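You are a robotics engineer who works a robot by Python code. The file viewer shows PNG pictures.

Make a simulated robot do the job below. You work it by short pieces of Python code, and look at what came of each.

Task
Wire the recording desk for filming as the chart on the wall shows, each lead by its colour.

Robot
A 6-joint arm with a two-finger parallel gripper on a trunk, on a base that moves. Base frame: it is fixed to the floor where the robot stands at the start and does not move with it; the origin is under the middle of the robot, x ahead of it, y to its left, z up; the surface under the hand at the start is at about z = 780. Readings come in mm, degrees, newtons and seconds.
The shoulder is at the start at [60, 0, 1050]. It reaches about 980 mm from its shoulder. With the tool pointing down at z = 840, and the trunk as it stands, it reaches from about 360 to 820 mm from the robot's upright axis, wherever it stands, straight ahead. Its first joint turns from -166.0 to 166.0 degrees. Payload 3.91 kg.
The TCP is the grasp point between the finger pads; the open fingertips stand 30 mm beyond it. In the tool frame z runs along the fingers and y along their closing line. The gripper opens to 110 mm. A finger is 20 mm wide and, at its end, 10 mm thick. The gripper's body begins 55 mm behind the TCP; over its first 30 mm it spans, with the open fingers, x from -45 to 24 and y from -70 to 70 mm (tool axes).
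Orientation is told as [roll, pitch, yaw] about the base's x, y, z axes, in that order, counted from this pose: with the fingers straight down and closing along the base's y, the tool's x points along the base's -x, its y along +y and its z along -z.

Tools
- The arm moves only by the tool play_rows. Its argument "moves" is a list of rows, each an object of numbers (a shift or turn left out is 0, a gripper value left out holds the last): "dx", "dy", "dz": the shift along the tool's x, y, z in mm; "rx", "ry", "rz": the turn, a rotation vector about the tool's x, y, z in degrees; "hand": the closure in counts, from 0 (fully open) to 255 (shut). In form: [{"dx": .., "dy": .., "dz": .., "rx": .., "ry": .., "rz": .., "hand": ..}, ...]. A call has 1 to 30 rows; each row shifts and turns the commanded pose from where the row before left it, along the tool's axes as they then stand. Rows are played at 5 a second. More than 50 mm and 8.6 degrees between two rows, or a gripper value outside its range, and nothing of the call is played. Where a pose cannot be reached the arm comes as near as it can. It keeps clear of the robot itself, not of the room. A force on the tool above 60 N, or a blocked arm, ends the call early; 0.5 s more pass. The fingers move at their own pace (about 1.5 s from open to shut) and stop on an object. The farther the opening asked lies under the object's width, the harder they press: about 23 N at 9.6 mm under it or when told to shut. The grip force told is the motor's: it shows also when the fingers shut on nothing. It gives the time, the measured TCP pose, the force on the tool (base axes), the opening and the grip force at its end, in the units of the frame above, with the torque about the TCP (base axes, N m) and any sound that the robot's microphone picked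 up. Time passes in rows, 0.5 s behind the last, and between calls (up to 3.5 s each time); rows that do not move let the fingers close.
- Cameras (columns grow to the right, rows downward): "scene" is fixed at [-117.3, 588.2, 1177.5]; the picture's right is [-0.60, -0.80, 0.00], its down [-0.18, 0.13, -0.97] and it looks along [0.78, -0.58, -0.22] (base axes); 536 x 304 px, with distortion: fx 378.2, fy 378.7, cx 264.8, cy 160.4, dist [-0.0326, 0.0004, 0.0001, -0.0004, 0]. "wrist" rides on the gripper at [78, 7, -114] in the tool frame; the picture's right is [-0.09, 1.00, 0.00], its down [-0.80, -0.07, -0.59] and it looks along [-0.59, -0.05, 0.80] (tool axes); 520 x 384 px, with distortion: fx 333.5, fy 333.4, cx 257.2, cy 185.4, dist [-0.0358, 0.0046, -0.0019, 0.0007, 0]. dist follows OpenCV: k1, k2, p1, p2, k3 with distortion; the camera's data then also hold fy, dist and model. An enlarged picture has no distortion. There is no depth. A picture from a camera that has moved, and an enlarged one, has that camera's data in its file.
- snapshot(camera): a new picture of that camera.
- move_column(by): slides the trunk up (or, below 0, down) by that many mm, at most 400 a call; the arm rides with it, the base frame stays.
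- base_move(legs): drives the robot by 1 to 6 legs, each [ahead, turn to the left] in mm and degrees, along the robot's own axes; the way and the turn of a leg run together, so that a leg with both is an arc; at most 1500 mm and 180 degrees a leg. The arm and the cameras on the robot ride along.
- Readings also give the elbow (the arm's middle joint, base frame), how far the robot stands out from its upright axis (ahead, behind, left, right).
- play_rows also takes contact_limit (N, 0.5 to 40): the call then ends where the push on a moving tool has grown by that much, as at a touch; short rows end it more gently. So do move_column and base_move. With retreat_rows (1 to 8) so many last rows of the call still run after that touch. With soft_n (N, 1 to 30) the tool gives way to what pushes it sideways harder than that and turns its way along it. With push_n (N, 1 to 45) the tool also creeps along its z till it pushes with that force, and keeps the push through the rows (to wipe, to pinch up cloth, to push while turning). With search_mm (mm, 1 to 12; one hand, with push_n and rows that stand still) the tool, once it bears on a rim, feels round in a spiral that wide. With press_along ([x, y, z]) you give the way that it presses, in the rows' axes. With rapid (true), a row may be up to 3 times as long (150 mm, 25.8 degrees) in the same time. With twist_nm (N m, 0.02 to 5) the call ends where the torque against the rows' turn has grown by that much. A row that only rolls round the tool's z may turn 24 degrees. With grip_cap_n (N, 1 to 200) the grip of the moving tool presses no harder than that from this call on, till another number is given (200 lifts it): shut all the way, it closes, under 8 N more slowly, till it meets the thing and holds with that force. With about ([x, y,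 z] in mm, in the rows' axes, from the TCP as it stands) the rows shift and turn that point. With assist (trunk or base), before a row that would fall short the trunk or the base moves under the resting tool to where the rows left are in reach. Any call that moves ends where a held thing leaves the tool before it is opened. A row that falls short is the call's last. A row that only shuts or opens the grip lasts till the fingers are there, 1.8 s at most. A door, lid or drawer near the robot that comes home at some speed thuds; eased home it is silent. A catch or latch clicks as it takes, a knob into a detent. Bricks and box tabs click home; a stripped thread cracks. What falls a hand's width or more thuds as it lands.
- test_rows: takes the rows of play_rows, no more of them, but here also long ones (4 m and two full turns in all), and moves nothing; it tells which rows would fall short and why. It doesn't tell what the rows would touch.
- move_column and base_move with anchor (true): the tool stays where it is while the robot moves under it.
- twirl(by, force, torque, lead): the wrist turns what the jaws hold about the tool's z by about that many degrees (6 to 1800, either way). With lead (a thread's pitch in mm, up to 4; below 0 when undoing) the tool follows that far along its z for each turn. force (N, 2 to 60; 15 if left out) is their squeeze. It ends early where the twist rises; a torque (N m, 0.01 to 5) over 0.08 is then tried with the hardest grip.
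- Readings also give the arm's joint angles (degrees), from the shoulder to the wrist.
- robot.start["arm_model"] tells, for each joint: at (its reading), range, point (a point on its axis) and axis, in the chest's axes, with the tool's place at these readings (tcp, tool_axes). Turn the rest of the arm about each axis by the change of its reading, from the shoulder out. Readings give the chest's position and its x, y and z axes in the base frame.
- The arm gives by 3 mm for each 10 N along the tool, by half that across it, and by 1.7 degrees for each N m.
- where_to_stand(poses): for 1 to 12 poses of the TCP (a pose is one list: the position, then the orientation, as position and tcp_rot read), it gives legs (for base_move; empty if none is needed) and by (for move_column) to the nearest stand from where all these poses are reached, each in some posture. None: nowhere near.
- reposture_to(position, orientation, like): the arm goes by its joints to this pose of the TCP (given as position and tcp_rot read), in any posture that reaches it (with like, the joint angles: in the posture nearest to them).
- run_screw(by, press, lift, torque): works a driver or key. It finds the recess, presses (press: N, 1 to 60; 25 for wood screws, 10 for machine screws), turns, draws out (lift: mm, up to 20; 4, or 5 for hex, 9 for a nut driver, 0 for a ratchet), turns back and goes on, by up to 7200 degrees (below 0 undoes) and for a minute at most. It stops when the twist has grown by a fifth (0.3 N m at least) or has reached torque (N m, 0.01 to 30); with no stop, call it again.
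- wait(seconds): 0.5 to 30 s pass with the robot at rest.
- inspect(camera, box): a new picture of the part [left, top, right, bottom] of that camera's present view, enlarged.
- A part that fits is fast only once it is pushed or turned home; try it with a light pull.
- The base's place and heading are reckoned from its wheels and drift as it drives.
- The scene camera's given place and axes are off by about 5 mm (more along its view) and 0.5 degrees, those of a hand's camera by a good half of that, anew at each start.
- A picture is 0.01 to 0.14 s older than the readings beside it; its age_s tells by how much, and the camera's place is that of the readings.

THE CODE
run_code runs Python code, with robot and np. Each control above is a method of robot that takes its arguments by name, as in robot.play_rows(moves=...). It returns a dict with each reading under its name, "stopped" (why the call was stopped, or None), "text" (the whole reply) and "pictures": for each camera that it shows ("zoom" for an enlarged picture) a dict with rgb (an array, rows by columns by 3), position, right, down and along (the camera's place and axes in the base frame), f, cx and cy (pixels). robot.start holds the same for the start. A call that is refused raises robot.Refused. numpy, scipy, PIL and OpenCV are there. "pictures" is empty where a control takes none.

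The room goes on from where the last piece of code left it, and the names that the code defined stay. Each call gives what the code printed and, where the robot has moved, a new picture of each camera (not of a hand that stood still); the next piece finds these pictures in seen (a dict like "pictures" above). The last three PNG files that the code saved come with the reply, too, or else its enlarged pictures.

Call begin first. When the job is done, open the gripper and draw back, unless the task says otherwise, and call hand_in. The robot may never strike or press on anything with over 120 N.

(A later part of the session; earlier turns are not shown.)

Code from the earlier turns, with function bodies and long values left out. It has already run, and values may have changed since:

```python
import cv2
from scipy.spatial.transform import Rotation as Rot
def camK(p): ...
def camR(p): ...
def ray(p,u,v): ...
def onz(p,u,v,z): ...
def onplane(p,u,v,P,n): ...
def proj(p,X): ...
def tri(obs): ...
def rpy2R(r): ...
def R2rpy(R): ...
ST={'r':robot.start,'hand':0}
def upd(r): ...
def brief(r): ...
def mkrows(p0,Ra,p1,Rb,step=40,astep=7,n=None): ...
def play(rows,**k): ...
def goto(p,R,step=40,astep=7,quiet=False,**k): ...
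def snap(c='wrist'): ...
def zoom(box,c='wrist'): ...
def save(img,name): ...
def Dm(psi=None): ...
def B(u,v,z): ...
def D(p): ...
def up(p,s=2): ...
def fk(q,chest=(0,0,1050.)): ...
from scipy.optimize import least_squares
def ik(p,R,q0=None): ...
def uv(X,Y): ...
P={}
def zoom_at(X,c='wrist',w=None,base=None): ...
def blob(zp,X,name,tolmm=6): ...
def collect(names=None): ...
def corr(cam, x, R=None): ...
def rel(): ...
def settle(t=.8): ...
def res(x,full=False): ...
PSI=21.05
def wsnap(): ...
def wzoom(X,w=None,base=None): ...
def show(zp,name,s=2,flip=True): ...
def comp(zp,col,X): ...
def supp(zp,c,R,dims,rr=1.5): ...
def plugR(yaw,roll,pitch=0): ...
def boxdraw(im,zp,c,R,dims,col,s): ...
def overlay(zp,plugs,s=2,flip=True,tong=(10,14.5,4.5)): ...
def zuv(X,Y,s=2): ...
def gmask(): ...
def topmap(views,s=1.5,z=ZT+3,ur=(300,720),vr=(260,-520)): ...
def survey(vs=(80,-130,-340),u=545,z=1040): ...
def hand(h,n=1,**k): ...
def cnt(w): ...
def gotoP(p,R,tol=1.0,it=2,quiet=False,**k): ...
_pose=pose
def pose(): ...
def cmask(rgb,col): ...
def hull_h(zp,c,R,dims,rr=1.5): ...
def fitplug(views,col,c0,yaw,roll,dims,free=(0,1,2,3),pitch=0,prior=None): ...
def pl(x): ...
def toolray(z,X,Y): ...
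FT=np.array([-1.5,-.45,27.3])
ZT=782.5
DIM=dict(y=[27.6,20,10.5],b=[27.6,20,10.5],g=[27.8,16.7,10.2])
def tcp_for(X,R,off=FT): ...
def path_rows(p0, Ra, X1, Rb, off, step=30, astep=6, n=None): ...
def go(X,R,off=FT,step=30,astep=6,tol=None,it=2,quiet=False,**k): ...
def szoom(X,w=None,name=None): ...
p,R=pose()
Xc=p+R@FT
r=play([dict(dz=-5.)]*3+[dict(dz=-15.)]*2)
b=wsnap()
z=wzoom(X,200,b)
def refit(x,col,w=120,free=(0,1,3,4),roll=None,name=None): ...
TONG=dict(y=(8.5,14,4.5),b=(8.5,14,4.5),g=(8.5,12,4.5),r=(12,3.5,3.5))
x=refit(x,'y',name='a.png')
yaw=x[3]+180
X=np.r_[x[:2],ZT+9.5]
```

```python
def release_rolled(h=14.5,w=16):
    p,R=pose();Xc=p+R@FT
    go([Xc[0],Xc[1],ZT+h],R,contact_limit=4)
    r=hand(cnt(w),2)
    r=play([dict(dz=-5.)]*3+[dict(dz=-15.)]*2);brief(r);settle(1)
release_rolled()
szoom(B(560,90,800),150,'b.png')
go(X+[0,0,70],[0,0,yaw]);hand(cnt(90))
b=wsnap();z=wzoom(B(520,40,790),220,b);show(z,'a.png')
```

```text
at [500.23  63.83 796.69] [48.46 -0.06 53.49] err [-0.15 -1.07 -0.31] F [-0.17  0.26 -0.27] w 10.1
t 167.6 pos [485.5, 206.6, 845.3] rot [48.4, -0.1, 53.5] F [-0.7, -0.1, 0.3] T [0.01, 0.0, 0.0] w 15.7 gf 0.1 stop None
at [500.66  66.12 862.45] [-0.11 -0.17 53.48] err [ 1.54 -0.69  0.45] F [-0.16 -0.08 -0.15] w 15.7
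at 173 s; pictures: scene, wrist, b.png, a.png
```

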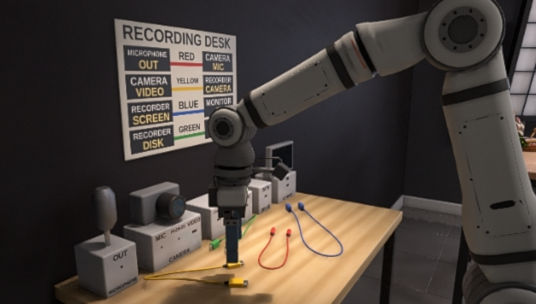

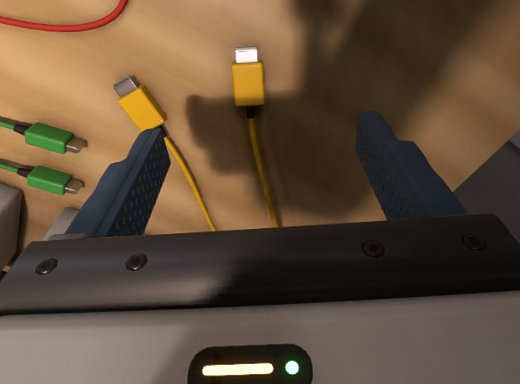

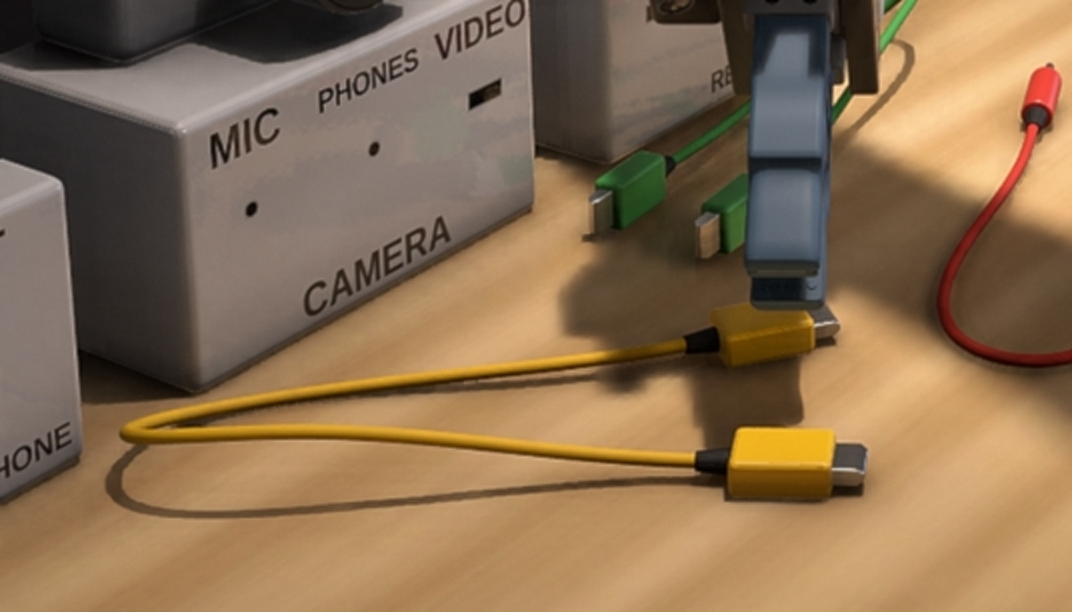

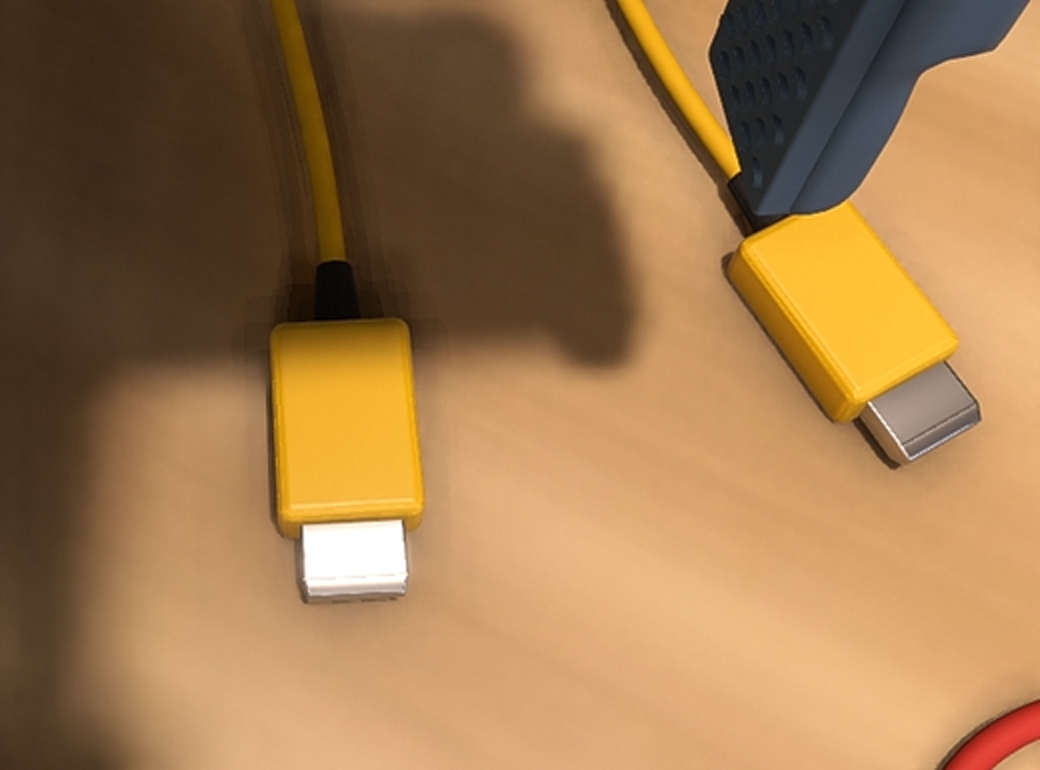

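```python
xa=refit(np.r_[onz(z,*zuv(345,420),788),-126,0,0,DIM['y']],'y',name='a.png')
xb=refit(np.r_[onz(z,*zuv(845,310),788),-100,0,0,DIM['y']],'y',name='b.png')
hand(0)
sv=survey(u=520,z=1020);save(topmap(sv),'c.png')
```

```text
plug [504.38  58.52 787.75] yaw -128.1 (desk -149.2 ) roll 3.6 pitch 0.0 e 0.34
plug [553.3    1.52 787.75] yaw -104.3 (desk -125.3 ) roll -7.9 pitch 0.0 e 0.07
at 180 s; pictures: scene, wrist, a.png, b.png, c.png
```

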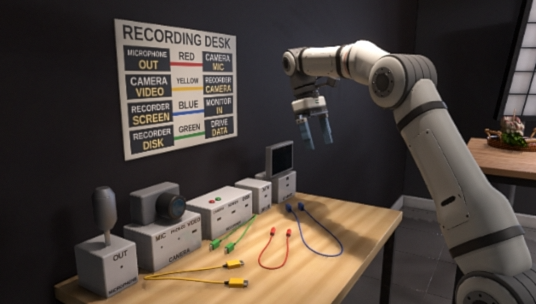

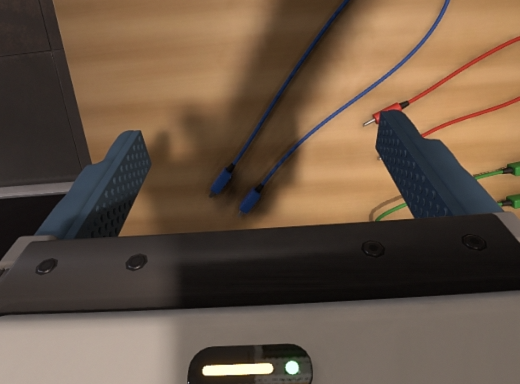

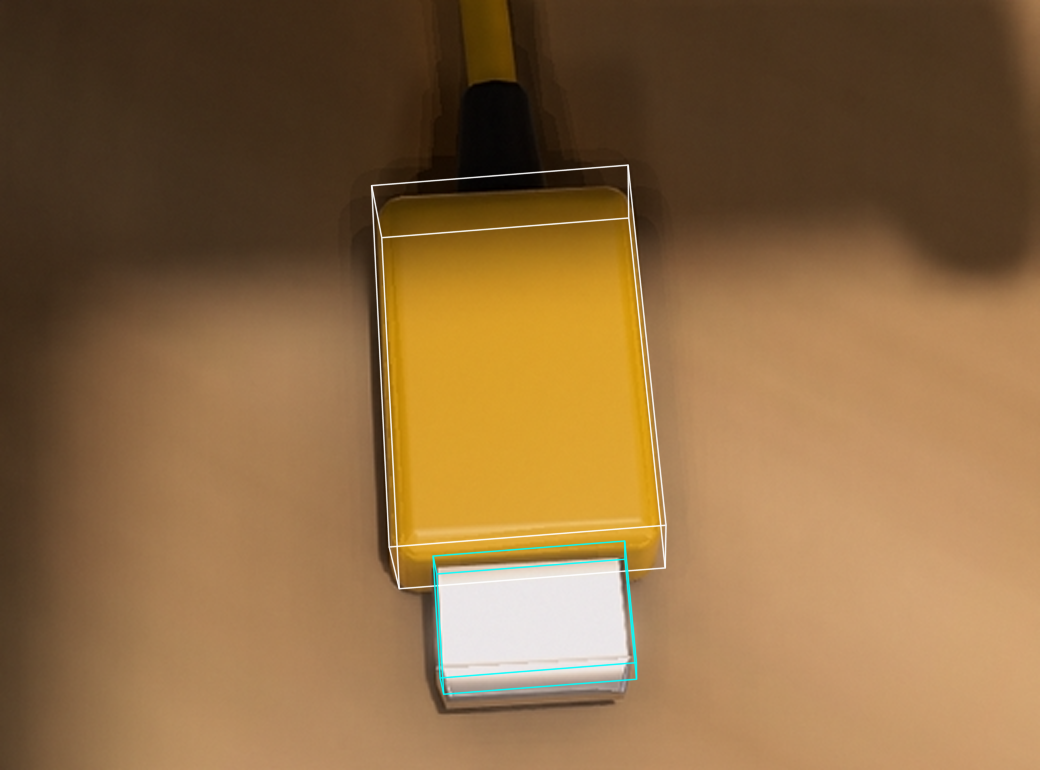

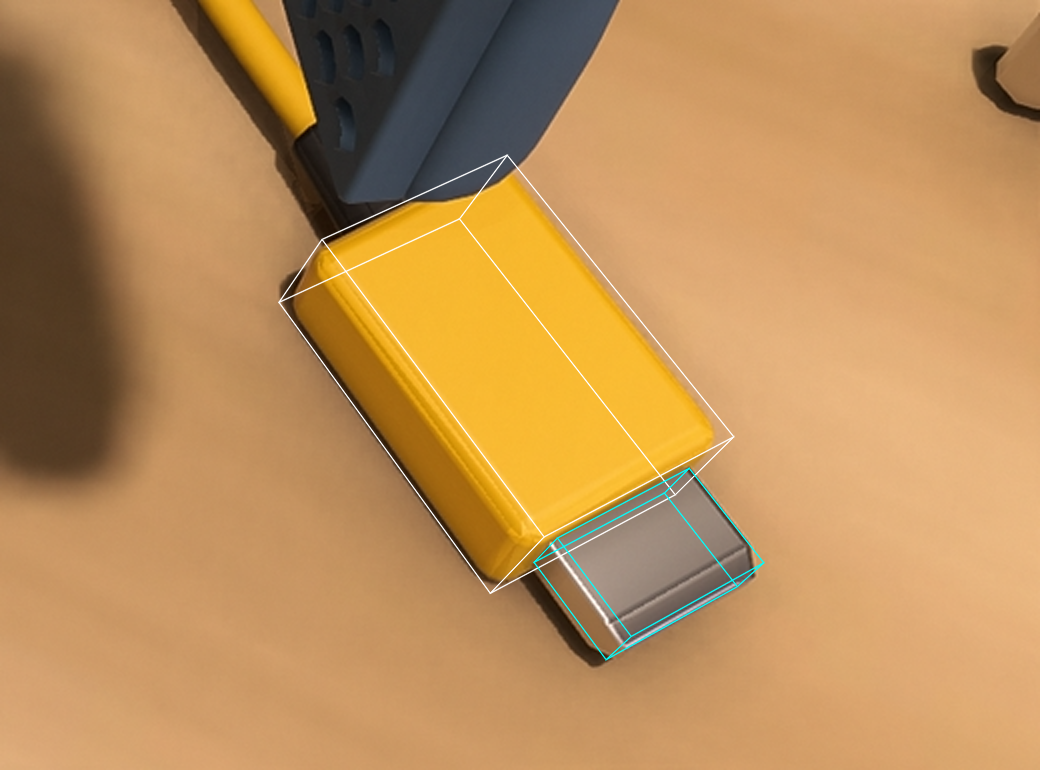

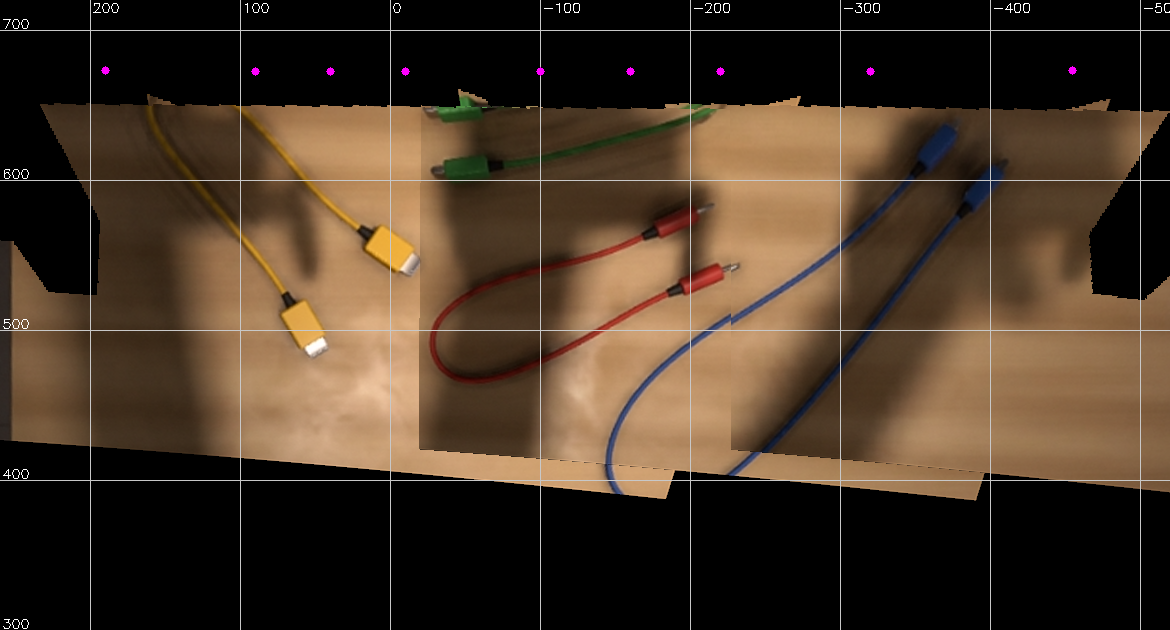

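```python
S=snap('scene');so=[]
off=np.zeros(3)
for k in ['VIDEO','CAMERA','SCREEN','DISK','DATA','IN','PHONES','MIC','OUT']:
    z=zoom_at(P[k],'scene',base=S);bl=blob(z,P[k],k,tolmm=16)
    print(k,bl)
    if bl: so.append((z,P[k],np.array(bl[:2])))
def fS(x):
    return np.r_[np.concatenate([(proj(corr(z,x),X)[0]-q)*np.dot(X-z['position'],z['along'])/z['f']/.25 for z,X,q in so]),x[:3]/[5,5,10],x[3:]/.5]
sS=least_squares(fS,np.zeros(6),loss='soft_l1');XS=sS.x;print(XS,sS.fun[:-6]*.25)
def szoom(X,w=None,name=None):
    z=corr(zoom_at(np.array(X,float),'scene',w,base=corr(snap('scene'),XS)),XS)
    if name: show(z,name,flip=False)
    return z
zA=szoom(B(670,40,880),name='a.png');zB=szoom(B(690,-455,890),name='b.png')
```

```text
VIDEO (np.float64(278.9247311827957), np.float64(173.60752688172042), np.float64(8.623145146653203), np.float64(84.2919167415128))
CAMERA (np.float64(277.0388692579505), np.float64(178.46289752650176), np.float64(9.098815654732144), np.float64(81.20334048970223))
SCREEN (np.float64(279.6166666666667), np.float64(177.74166666666667), np.float64(9.536992520658137), np.float64(80.28820285350243))
DISK (np.float64(273.43243243243245), np.float64(175.3783783783784), np.float64(9.975785698364344), np.float64(71.3759839391376))
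DATA (np.float64(257.04716981132077), np.float64(142.02830188679246), np.float64(10.198457611705841), np.float64(51.390732973233064))
IN (np.float64(273.5177304964539), np.float64(174.2340425531915), np.float64(11.61927332592072), np.float64(90.42991370681318))
PHONES (np.float64(276.52), np.float64(176.82666666666665), np.float64(8.114787605258348), np.float64(14.740425703539149))
MIC (np.float64(275.6511627906977), np.float64(173.11627906976744), np.float64(7.805108258084544), np.float64(14.596290178144386))
OUT (np.float64(281.8032786885246), np.float64(176.98360655737704), np.float64(6.931961943348446), np.float64(15.143159318471698))
[ 2.11 -3.36 -4.34  0.37 -0.21 -0.02] [ 0.22 -0.2  -0.08  0.01 -0.28  0.02 -0.06 -0.06  8.52 18.21 -0.12 -0.14  0.04 -0.01  0.1  -0.08 -0.13  0.14]
at 180 s; pictures: a.png, b.png
```

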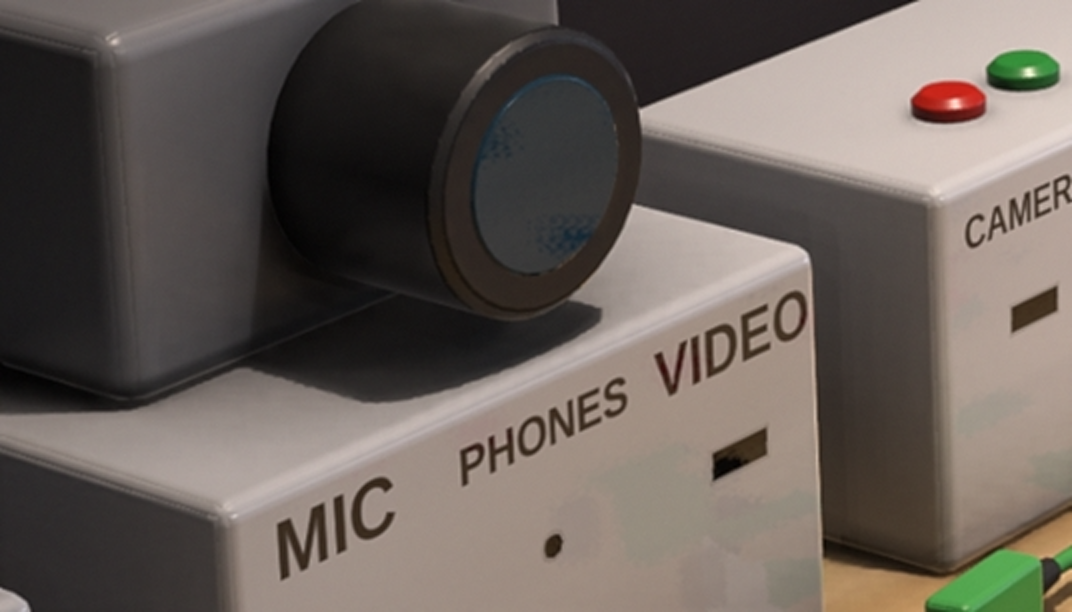

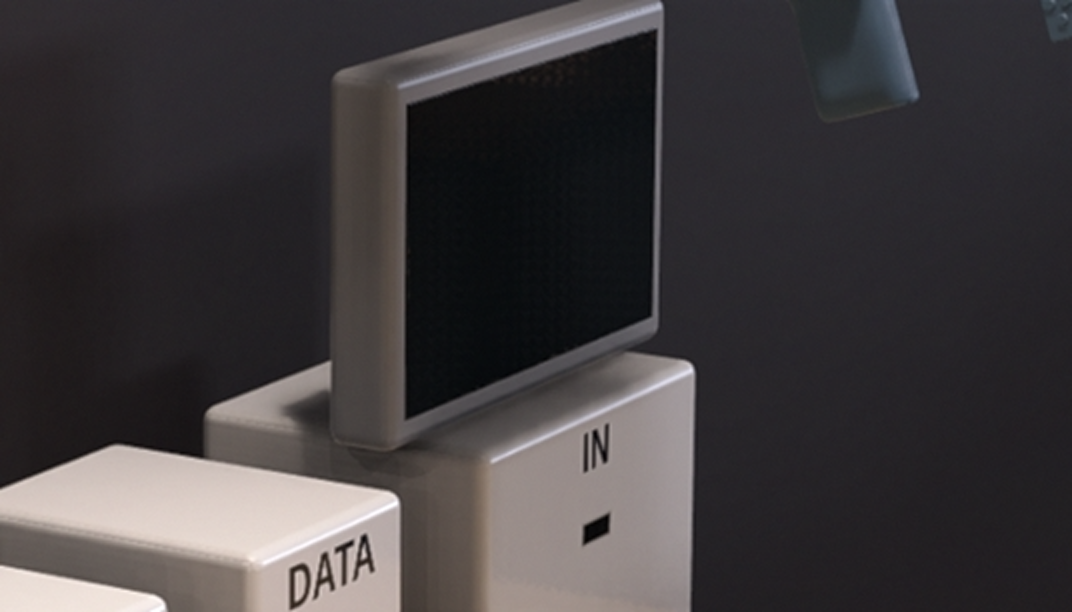

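```python
del so[4]
XS0=XS.copy();sS=least_squares(fS,XS,loss='soft_l1');XS=sS.x;print(XS,sS.fun[:-6]*.25)
zA=szoom(B(670,40,880));zB=szoom(B(690,-455,890))
print('lens',D(onplane(zA,545/2,175/2,P['PHONES'],B(0,1,0))),D(onplane(zA,520/2,320/2,P['PHONES'],B(0,1,0))))
print('cam top corner',D(onplane(zA,228/2,512/2,P['PHONES'],B(1,0,0))),D(onplane(zA,810/2,255/2,P['PHONES'],B(1,0,0))))
print('screen',D(onplane(zB,540/2,210/2,P['IN'],B(0,1,0))))
for th in (15,20,25,30):
    R=rpy2R([0,-th,0]);print(th,[ (R@(np.array(q)-FT))[[0,2]] for q in ([-45,0,55],[-45,0,85-110],[24,0,-55],[-45,0,-55],[-45,0,-85],[78,0,-114])][2:])
```

```text
[ 2.12 -3.22 -4.19  0.39 -0.22 -0.03] [ 0.24 -0.19 -0.03  0.05 -0.22  0.08  0.02  0.01  0.01 -0.01  0.05 -0.    0.1  -0.08 -0.17  0.12]
lens [669.16  39.75 904.7 ] [677.53  39.75 875.12]
cam top corner [672.34 113.44 866.25] [672.34 -32.52 865.64]
screen [ 690.95 -455.04  919.06]
15 [array([-45.93,  72.9 ]), array([20.72, 90.75]), array([ 12.95, 119.73]), array([-113.36,  115.91])]
20 [array([-52.11,  68.62]), array([12.73, 92.21]), array([  2.47, 120.41]), array([-123.03,  105.59])]
25 [array([-57.89,  63.81]), array([ 4.64, 92.97]), array([ -8.04, 120.16]), array([-131.77,   94.46])]
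30 [array([-63.23,  58.52]), array([-3.48, 93.02]), array([-18.48, 119.  ]), array([-139.5 ,   82.62])]
at 180 s; pictures: 501_zoom.png, 503_zoom.png
```

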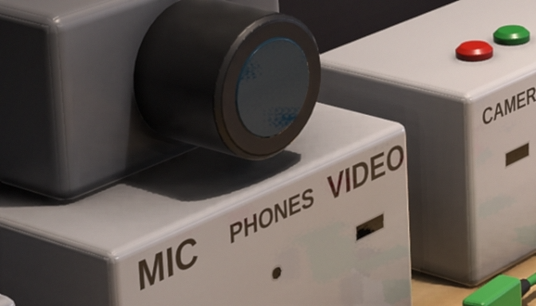

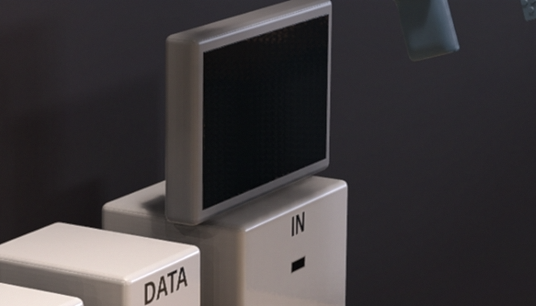

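```python
TH=25
def gripR(yaw,th=TH): return rpy2R([0,-th,yaw])
X=np.r_[xa[:2],ZT+5.5];yaw=xa[3]
q=ST['r']['joint angles']
for XX,R in ((X+[0,0,60],gripR(yaw)),(X,gripR(yaw)),(B(360,10,795),gripR(PSI-90))):
    print(ik(tcp_for(XX,R),R,[-30,20,0,100,0,60,150]))
go(B(504,58,930),[0,0,PSI],quiet=True)
go(B(504,58,900),[0,0,yaw],astep=8);print(ST['r']['joint angles'])
hand(cnt(50))
go(X+[0,0,35],gripR(yaw));print(ST['r']['joint angles'])
xa=refit(xa,'y',roll=0,free=(0,1,3),name='a.png')
```

```text
(array([-34.79,  25.2 ,   0.  ,  92.17,  -7.15,  86.68, 164.85]), np.float64(5.089096307896307e-13))
(array([-34.79,  28.91,   0.  ,  96.33,  -7.27,  78.88, 165.84]), np.float64(1.2517382628466534e-12))
(array([-44.3 ,   1.73,   0.  , 134.77, -27.53,  57.14, 131.16]), np.float64(2.8059313029093685e-13))
at [504.29  59.71 898.87] [  -0.21   -0.17 -127.97] err [ 0.29  1.71 -1.13] F [-0.07  0.3   0.14] w 110.0
[-31.3, 9.1, 0.0, 103.5, 0.2, 67.6, 159.2]
at [505.52  58.53 821.86] [   0.09  -24.47 -128.  ] err [ 1.14  0.01 -1.14] F [-0.53  0.04 -0.13] w 49.4
[-34.8, 26.3, 0.0, 94.7, -7.2, 82.6, 165.3]
plug [503.41  59.63 787.75] yaw -128.2 (desk -149.2 ) roll 0.0 pitch 0.0 e 0.2
at 192 s; pictures: scene, wrist, a.png
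```

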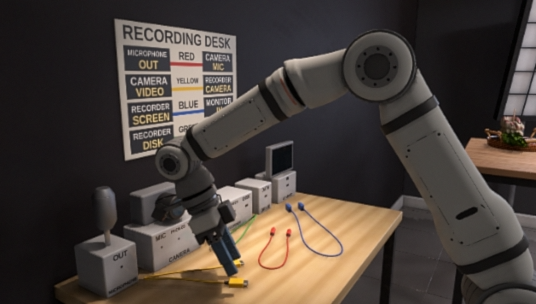

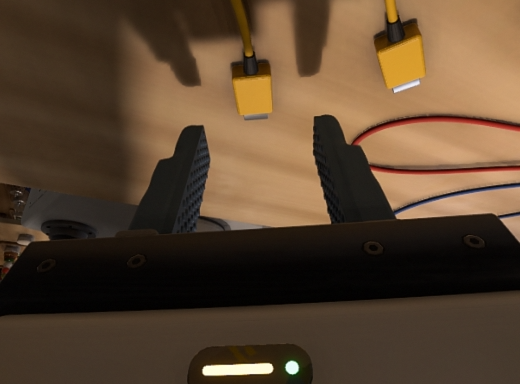

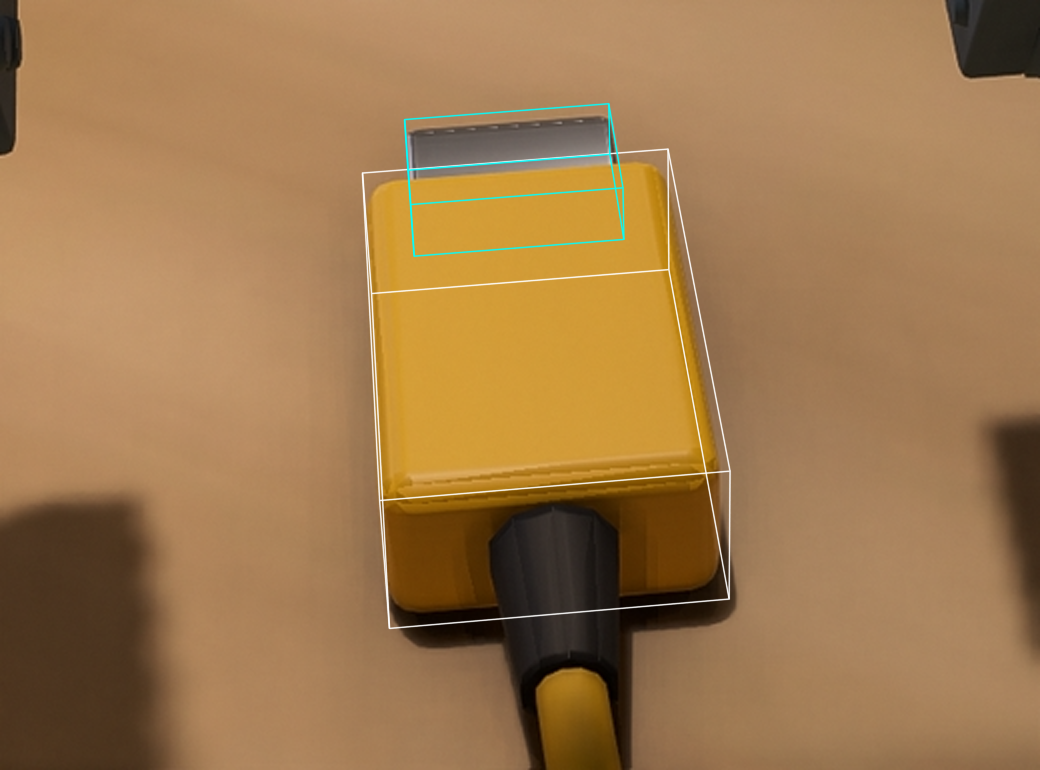

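```python
def wrows(d,n=1):
    # n equal rows that shift by the base vector d
    p,R=pose();t=R.T@np.array(d,float)/n
    return [dict(dx=float(t[0]),dy=float(t[1]),dz=float(t[2])) for i in range(n)]
def pick_flat(x,col,fw=1.0,openw=None,th=TH):
    R=gripR(x[3],th);a=plugR(x[3],0)[:,0]
    X=np.r_[x[:2],ZT+1.3+10*np.sin(np.radians(th))]+fw*a
    hand(cnt(openw or DIM[col][1]+14))
    go(X+[0,0,16],R,tol=1.2,it=1,quiet=True)
    go(X+[0,0,2.5],R,tol=1.,it=2,contact_limit=5)
    r=play(wrows([0,0,-6],12),contact_limit=2.5);p,RR=pose();print('touch' if r['stopped'] else 'no touch',D(p+RR@FT),r['wrist_force'])
    play(wrows([0,0,.8]))
    r=hand(255,3);brief(r);p,RR=pose();print('grip at',D(p+RR@FT))
pick_flat(xa,'y')
p,R=pose();Xc=p+R@FT
go(Xc+[0,0,10],R)
b=wsnap();z=wzoom(Xc+[0,0,10],110,b);show(z,'a.png');szoom(Xc+[0,0,10],name='b.png')
```

```text
at [501.81  59.23 790.29] [   0.11  -24.95 -128.11] err [-0.74  0.11 -0.23] F [0.14 0.41 0.05] w 33.5
touch [500.76  59.34 787.19] [-0.9, -0.1, 1.0]
t 200.5 pos [454.8, 246.0, 811.4] rot [0.1, -25.0, -128.2] F [-0.3, -0.4, 0.5] T [0.04, 0.01, -0.03] w 18.9 gf 23.1 stop None
grip at [502.11  59.48 787.26]
at [504.16  58.94 798.08] [   0.12  -25.03 -128.04] err [ 2.05 -0.53  0.82] F [-0.32  0.15 -0.23] w 18.9
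at 202 s; pictures: scene, wrist, a.png, b.png
```

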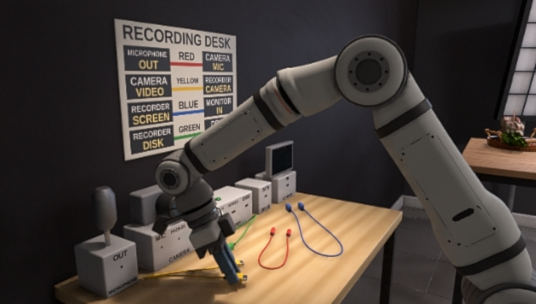

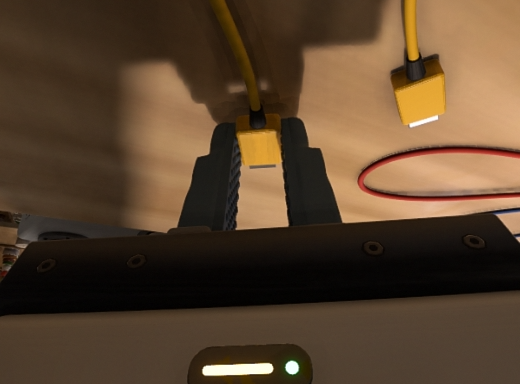

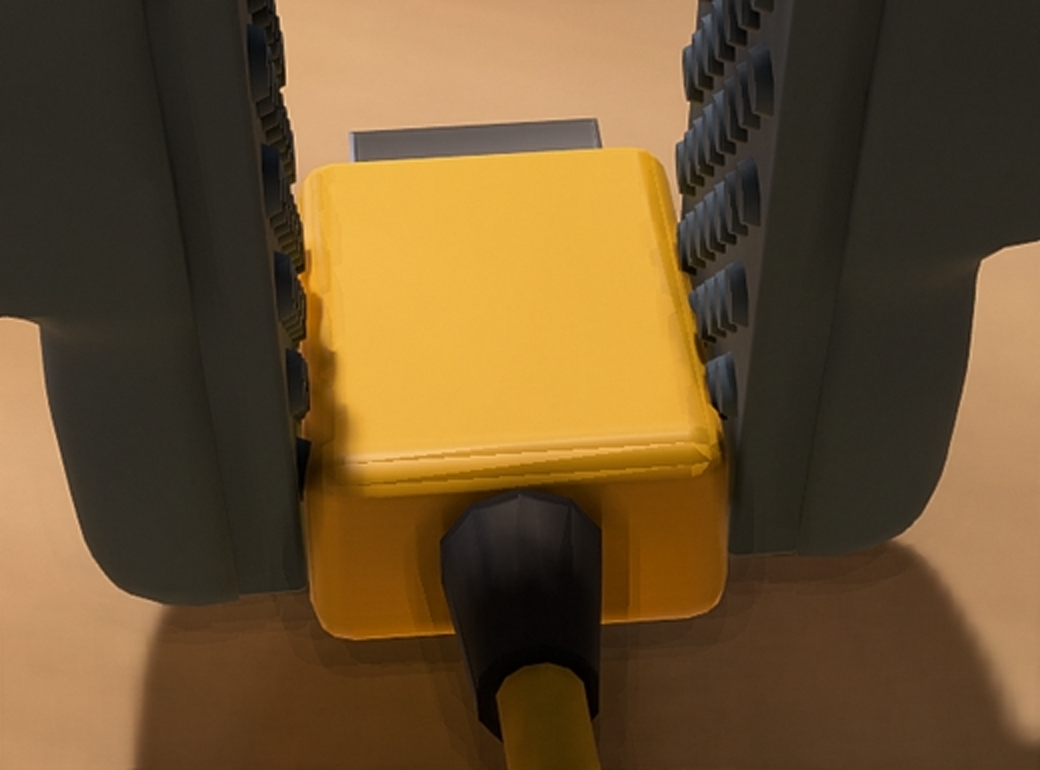

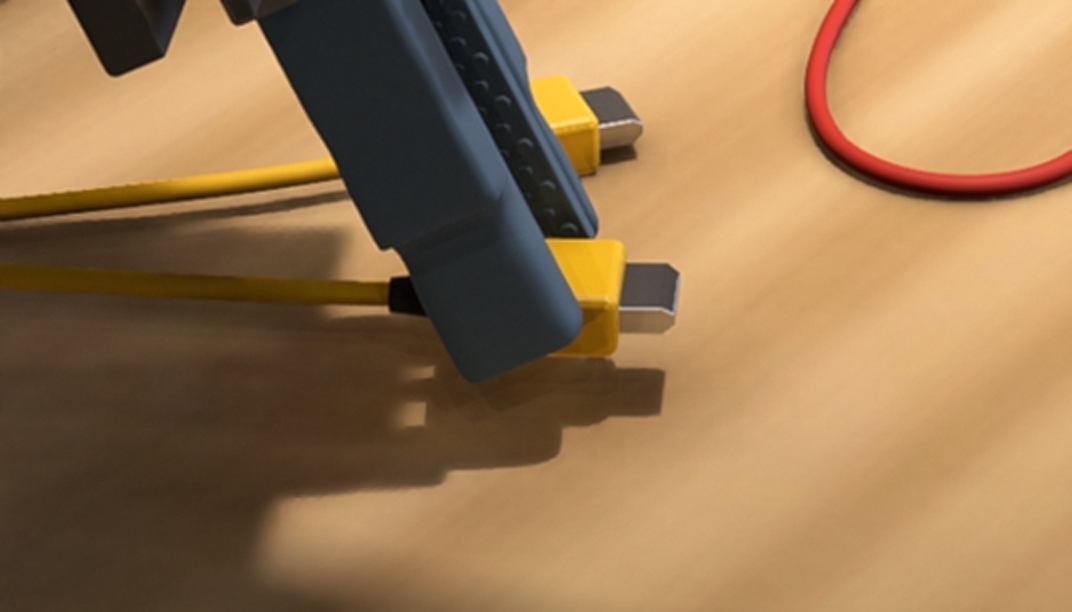

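```python
DIM['y']=[27.6,19.4,10.5];DIM['b']=list(DIM['y'])
p,R=pose();xin,e=fitplug([z],'y',p+R@FT-plugR(-128,0)[:,0],-128,0,DIM['y'],free=(0,1,2,3,4,5))
print(R.T@(xin[:3]-p),xin[3:6],e)
go(B(440,25,797),gripR(PSI-135),step=15,astep=3)
szoom(B(500,60,790),200,'a.png')
go(B(385,-10,797),gripR(PSI-115),step=15,astep=3)
szoom(B(470,40,790),200,'b.png')
```

```text
[-1.27 -1.35 27.02] [-128.2     0.23    0.03] 0.1990923381788104
at [439.22  25.78 796.28] [  -0.07  -25.34 -114.33] err [-0.78  0.78 -0.72] F [ 0.36  0.04 -0.08] w 18.9
at [383.   -11.08 798.74] [ -0.01 -24.86 -93.89] err [-2.   -1.08  1.74] F [-0.03 -0.06 -0.28] w 18.9
at 206 s; pictures: scene, wrist, a.png, b.png
```

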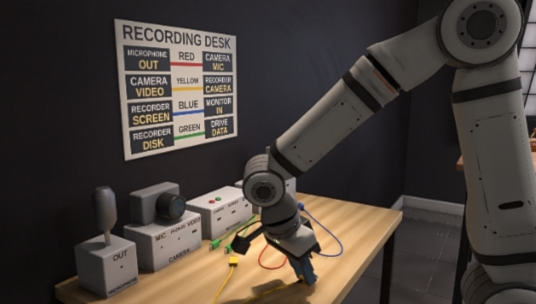

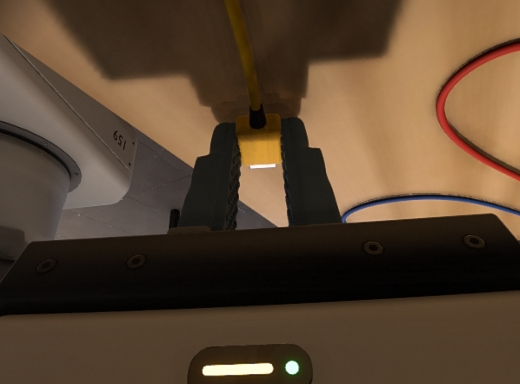

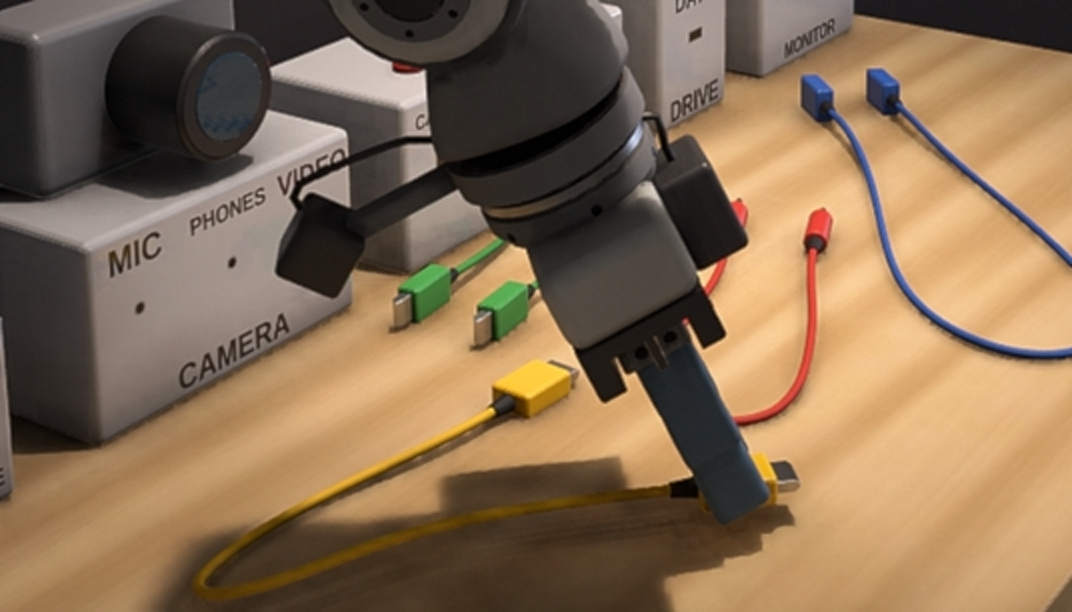

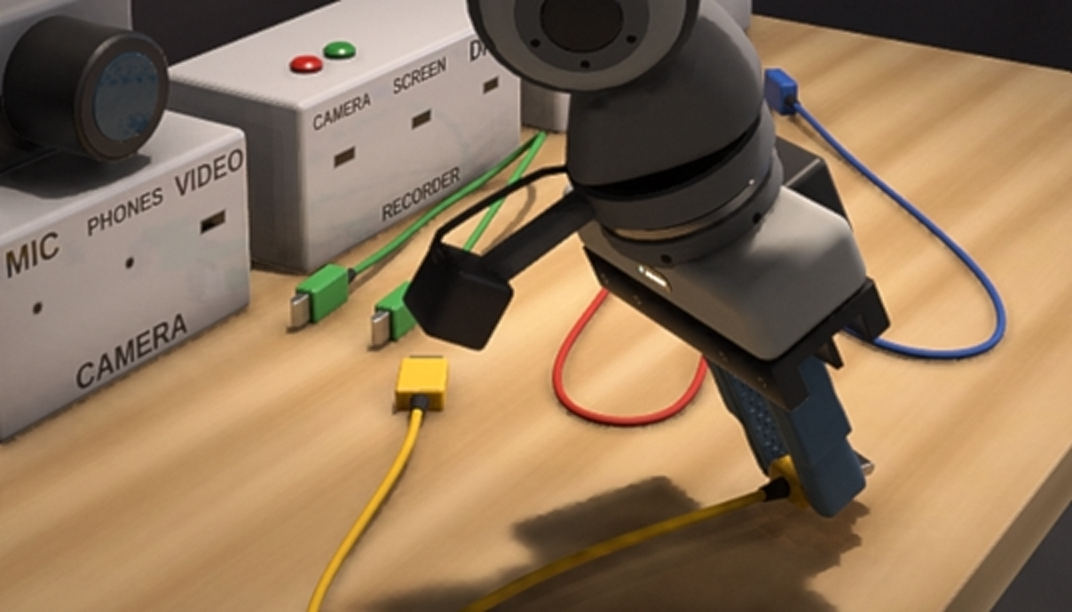

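```python
go(B(385,-75,797),gripR(PSI-70),step=15,astep=3)
def put_down(w):
    p,R=pose();Xc=p+R@FT
    go([Xc[0],Xc[1],ZT+7.5],R,contact_limit=3,quiet=True)
    hand(cnt(w),2);play(wrows([0,0,50],3))
put_down(32)
go(B(420,-60,930),[0,0,PSI-20],quiet=True);hand(0)
def survey(vs=(80,-130,-340),u=545,z=1040,pitch=14):
    out=[]
    for v in vs:
        goto(B(u,v,z),[0,pitch,PSI],quiet=True);settle(.5);out.append(wsnap())
    return out
sv=survey((60,-200),u=440,z=1020)+survey((-200,60),u=560,z=1020);save(topmap(sv),'c.png')
```

```text
at [386.9  -75.1  796.35] [ -0.15 -25.13 -48.76] err [ 1.9  -0.1  -0.65] F [ 0.04  0.28 -0.19] w 18.9
at 226 s; pictures: scene, wrist, c.png
```

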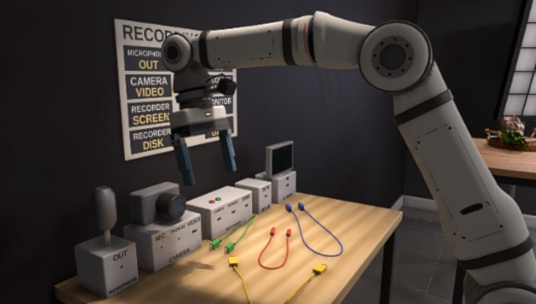

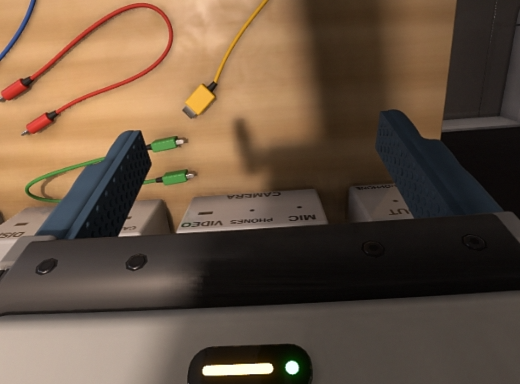

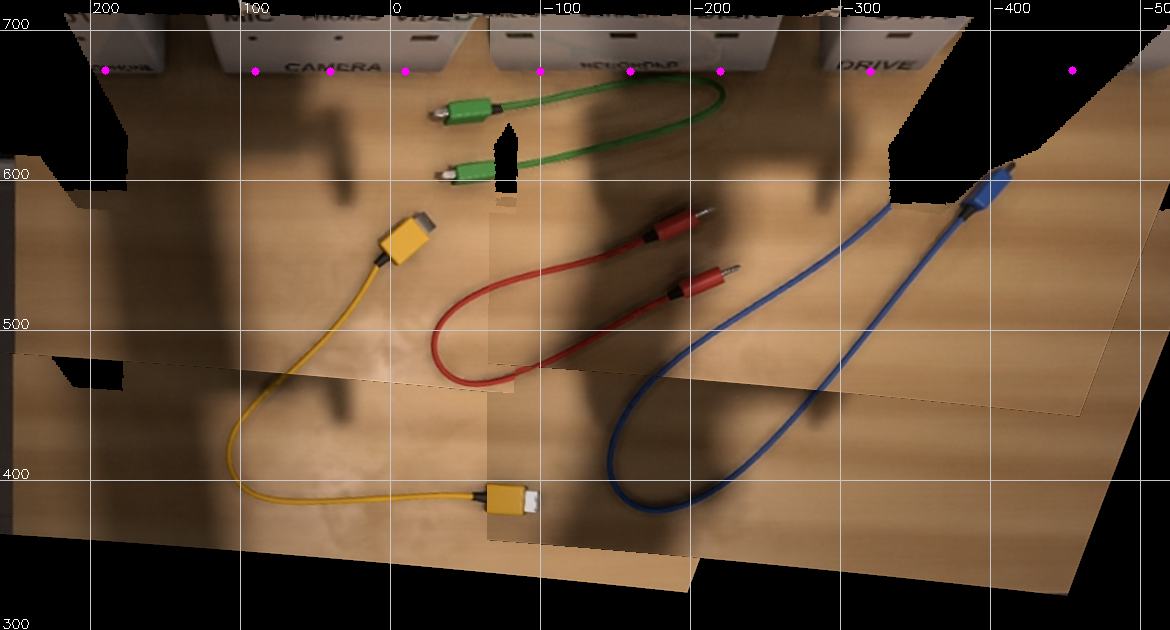

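```python
hand(cnt(45))
go(B(572,-192,900),gripR(PSI-68),quiet=True)
go(B(572,-192,822),gripR(PSI-68));print(ST['r']['joint angles'])
b=wsnap();z=wzoom(B(572,-192,789),120,b)
DIM['r']=[28,12,-1]
c=comp(z,'r',B(572,-192,789));c0=onz(z,*((c.max(0)+c.min(0))/2),ZT+6)
zs=szoom(c0,name='b.png')
xr,e=fitplug([z],'r',c0,PSI-68,0,DIM['r'],free=(0,1,3,6,7));print(D(xr[:3]),xr[3:],e)
def overlay(zp,plugs,s=2,flip=True,tong=(10,14.5,4.5)):
    im=cv2.resize(zp['rgb'],None,fx=s,fy=s,interpolation=cv2.INTER_CUBIC)
    for c,R,dims in plugs:
        if dims[2]<0:
            def ring(a,r,col):
                t=np.radians(np.arange(0,361,15));q=(proj(zp,c+np.c_[np.full_like(t,a),r*np.cos(t),r*np.sin(t)]@R.T)+.5)*s-.5
                cv2.polylines(im,[(q*16).astype(np.int32)],False,col,1,cv2.LINE_AA,4)
            ring(-dims[0]/2,dims[1]/2,(255,255,255));ring(dims[0]/2,dims[1]/2,(255,255,255));ring(dims[0]/2+tong[0],tong[1]/2,(0,255,255));ring(dims[0]/2,tong[1]/2,(0,255,255))
        else:
            boxdraw(im,zp,c,R,dims,(255,255,255),s)
            boxdraw(im,zp,c+R[:,0]*(dims[0]+tong[0])/2,R,tong,(0,255,255),s)
    return im[::-1,::-1] if flip else im
save(overlay(z,[pl(xr)],tong=TONG['r']),'a.png')
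```

```text
at [ 571.92 -193.39  823.24] [  0.24 -24.84 -46.78] err [-0.08 -1.39  1.24] F [ 0.23 -0.   -0.06] w 44.4
[-11.5, 18.2, 0.0, 107.3, -30.3, 44.8, 78.3]
[ 569.29 -191.17  788.5 ] [-45.19   0.     0.    29.94  11.64  -1.  ] 0.09887927185641208
at 233 s; pictures: scene, wrist, b.png, a.png
```

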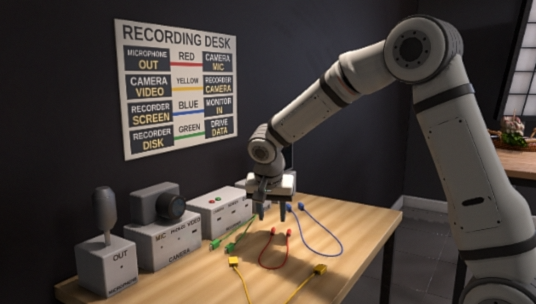

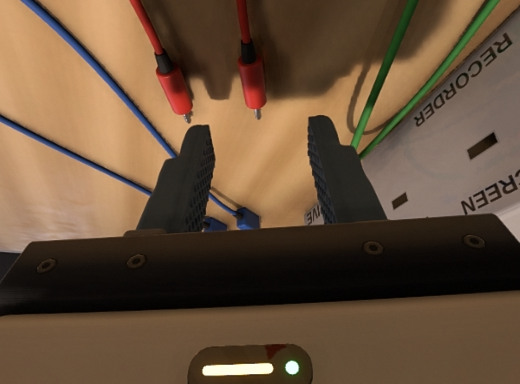

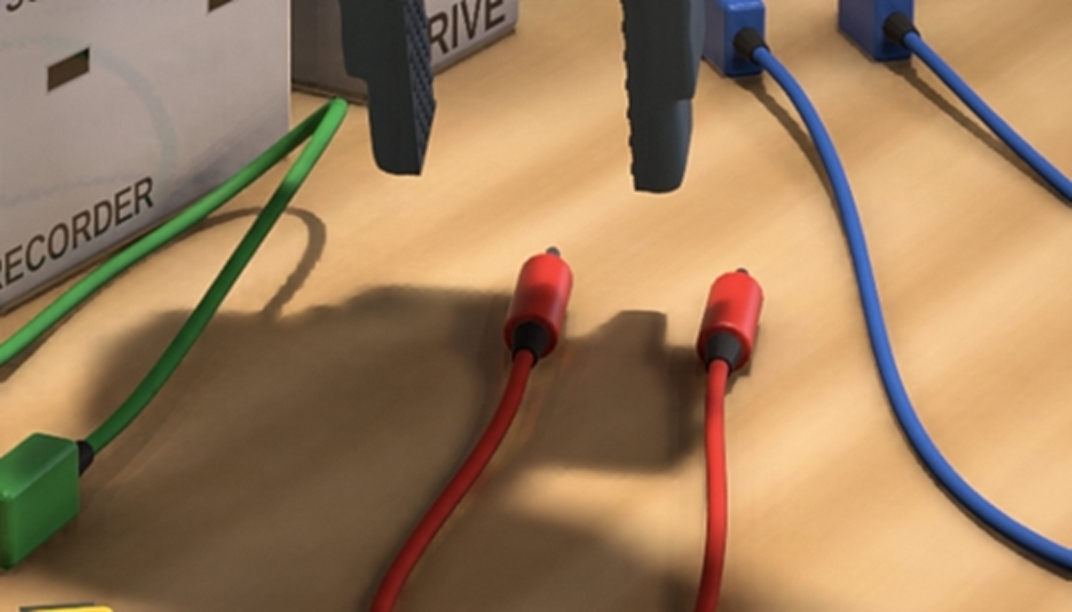

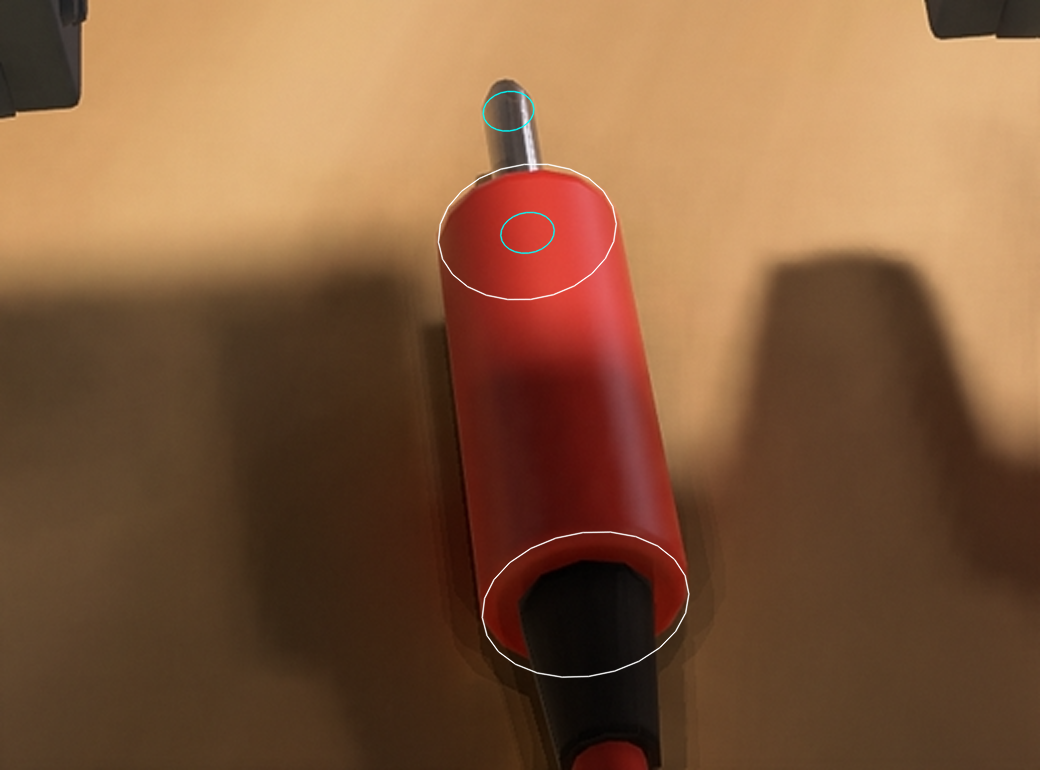

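```python
DIM['r']=[29.5,11.6,-1];TONG['r']=(14,3.5,3.5)
pick_flat(xr,'r',fw=1.0,openw=26)
p,R=pose();Xc=p+R@FT
go(Xc+[0,0,25],R)
def inhand(col,name='a.png',sname=None,free=(0,1,2,3,5)):
    b=wsnap();p,R=_pose();X=p+R@FT;z=wzoom(X+R@[-3,0,2],100,b)
    ry=R2rpy(R);a=R@Rot.from_euler('y',0).as_matrix()@np.array([-np.cos(np.radians(TH)),0,np.sin(np.radians(TH))])
    yaw=np.degrees(np.arctan2(a[1],a[0]));pit=-np.degrees(np.arcsin(a[2]))
    c0=X-a*1+R@[0,-.5,0]
    x,e=fitplug([z],col,c0,yaw,0,DIM[col],free=free,pitch=pit,prior=lambda x:np.r_[(x[2]-c0[2])*.2,(x[5]-pit)*.05])
    Rp=plugR(*x[3:6]);tip=x[:3]+Rp[:,0]*(DIM[col][0]/2+TONG[col][0])
    print('in hand: centre',R.T@(x[:3]-p),'tip',R.T@(tip-p),'dyaw',round(x[3]-yaw,2),'dpitch',round(x[5]-pit,2),'roll',round(x[4],2),'e',round(e,2))
    save(overlay(z,[pl(x)],tong=TONG[col]),name)
    if sname:
        zs=szoom(tip);save(overlay(zs,[pl(x)],tong=TONG[col],flip=False),sname)
    return R.T@(tip-p),R.T@Rp
tipT,RpT=inhand('r')
```

```text
at [ 570.4  -192.04  790.39] [ -0.35 -25.02 -45.35] err [ 0.7   0.05 -0.14] F [ 0.11 -0.08 -0.14] w 25.6
touch [ 571.52 -192.72  786.8 ] [-1.2, -0.3, 1.3]
t 241.4 pos [594.3, 35.8, 811.5] rot [-0.3, -25.0, -45.4] F [-0.2, -0.6, 0.6] T [-0.04, -0.01, 0.01] w 10.7 gf 23.7 stop None
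grip at [ 572.12 -192.38  787.61]
at [ 572.19 -191.98  814.07] [ -0.32 -25.06 -45.32] err [0.06 0.4  1.46] F [ 0.05 -0.13 -0.39] w 10.7
in hand: centre [-2.87 -1.11 31.55] tip [-29.34  -0.97  42.76] dyaw 0.3 dpitch -2.05 roll 0.0 e 0.24
at 243 s; pictures: scene, wrist, a.png
```

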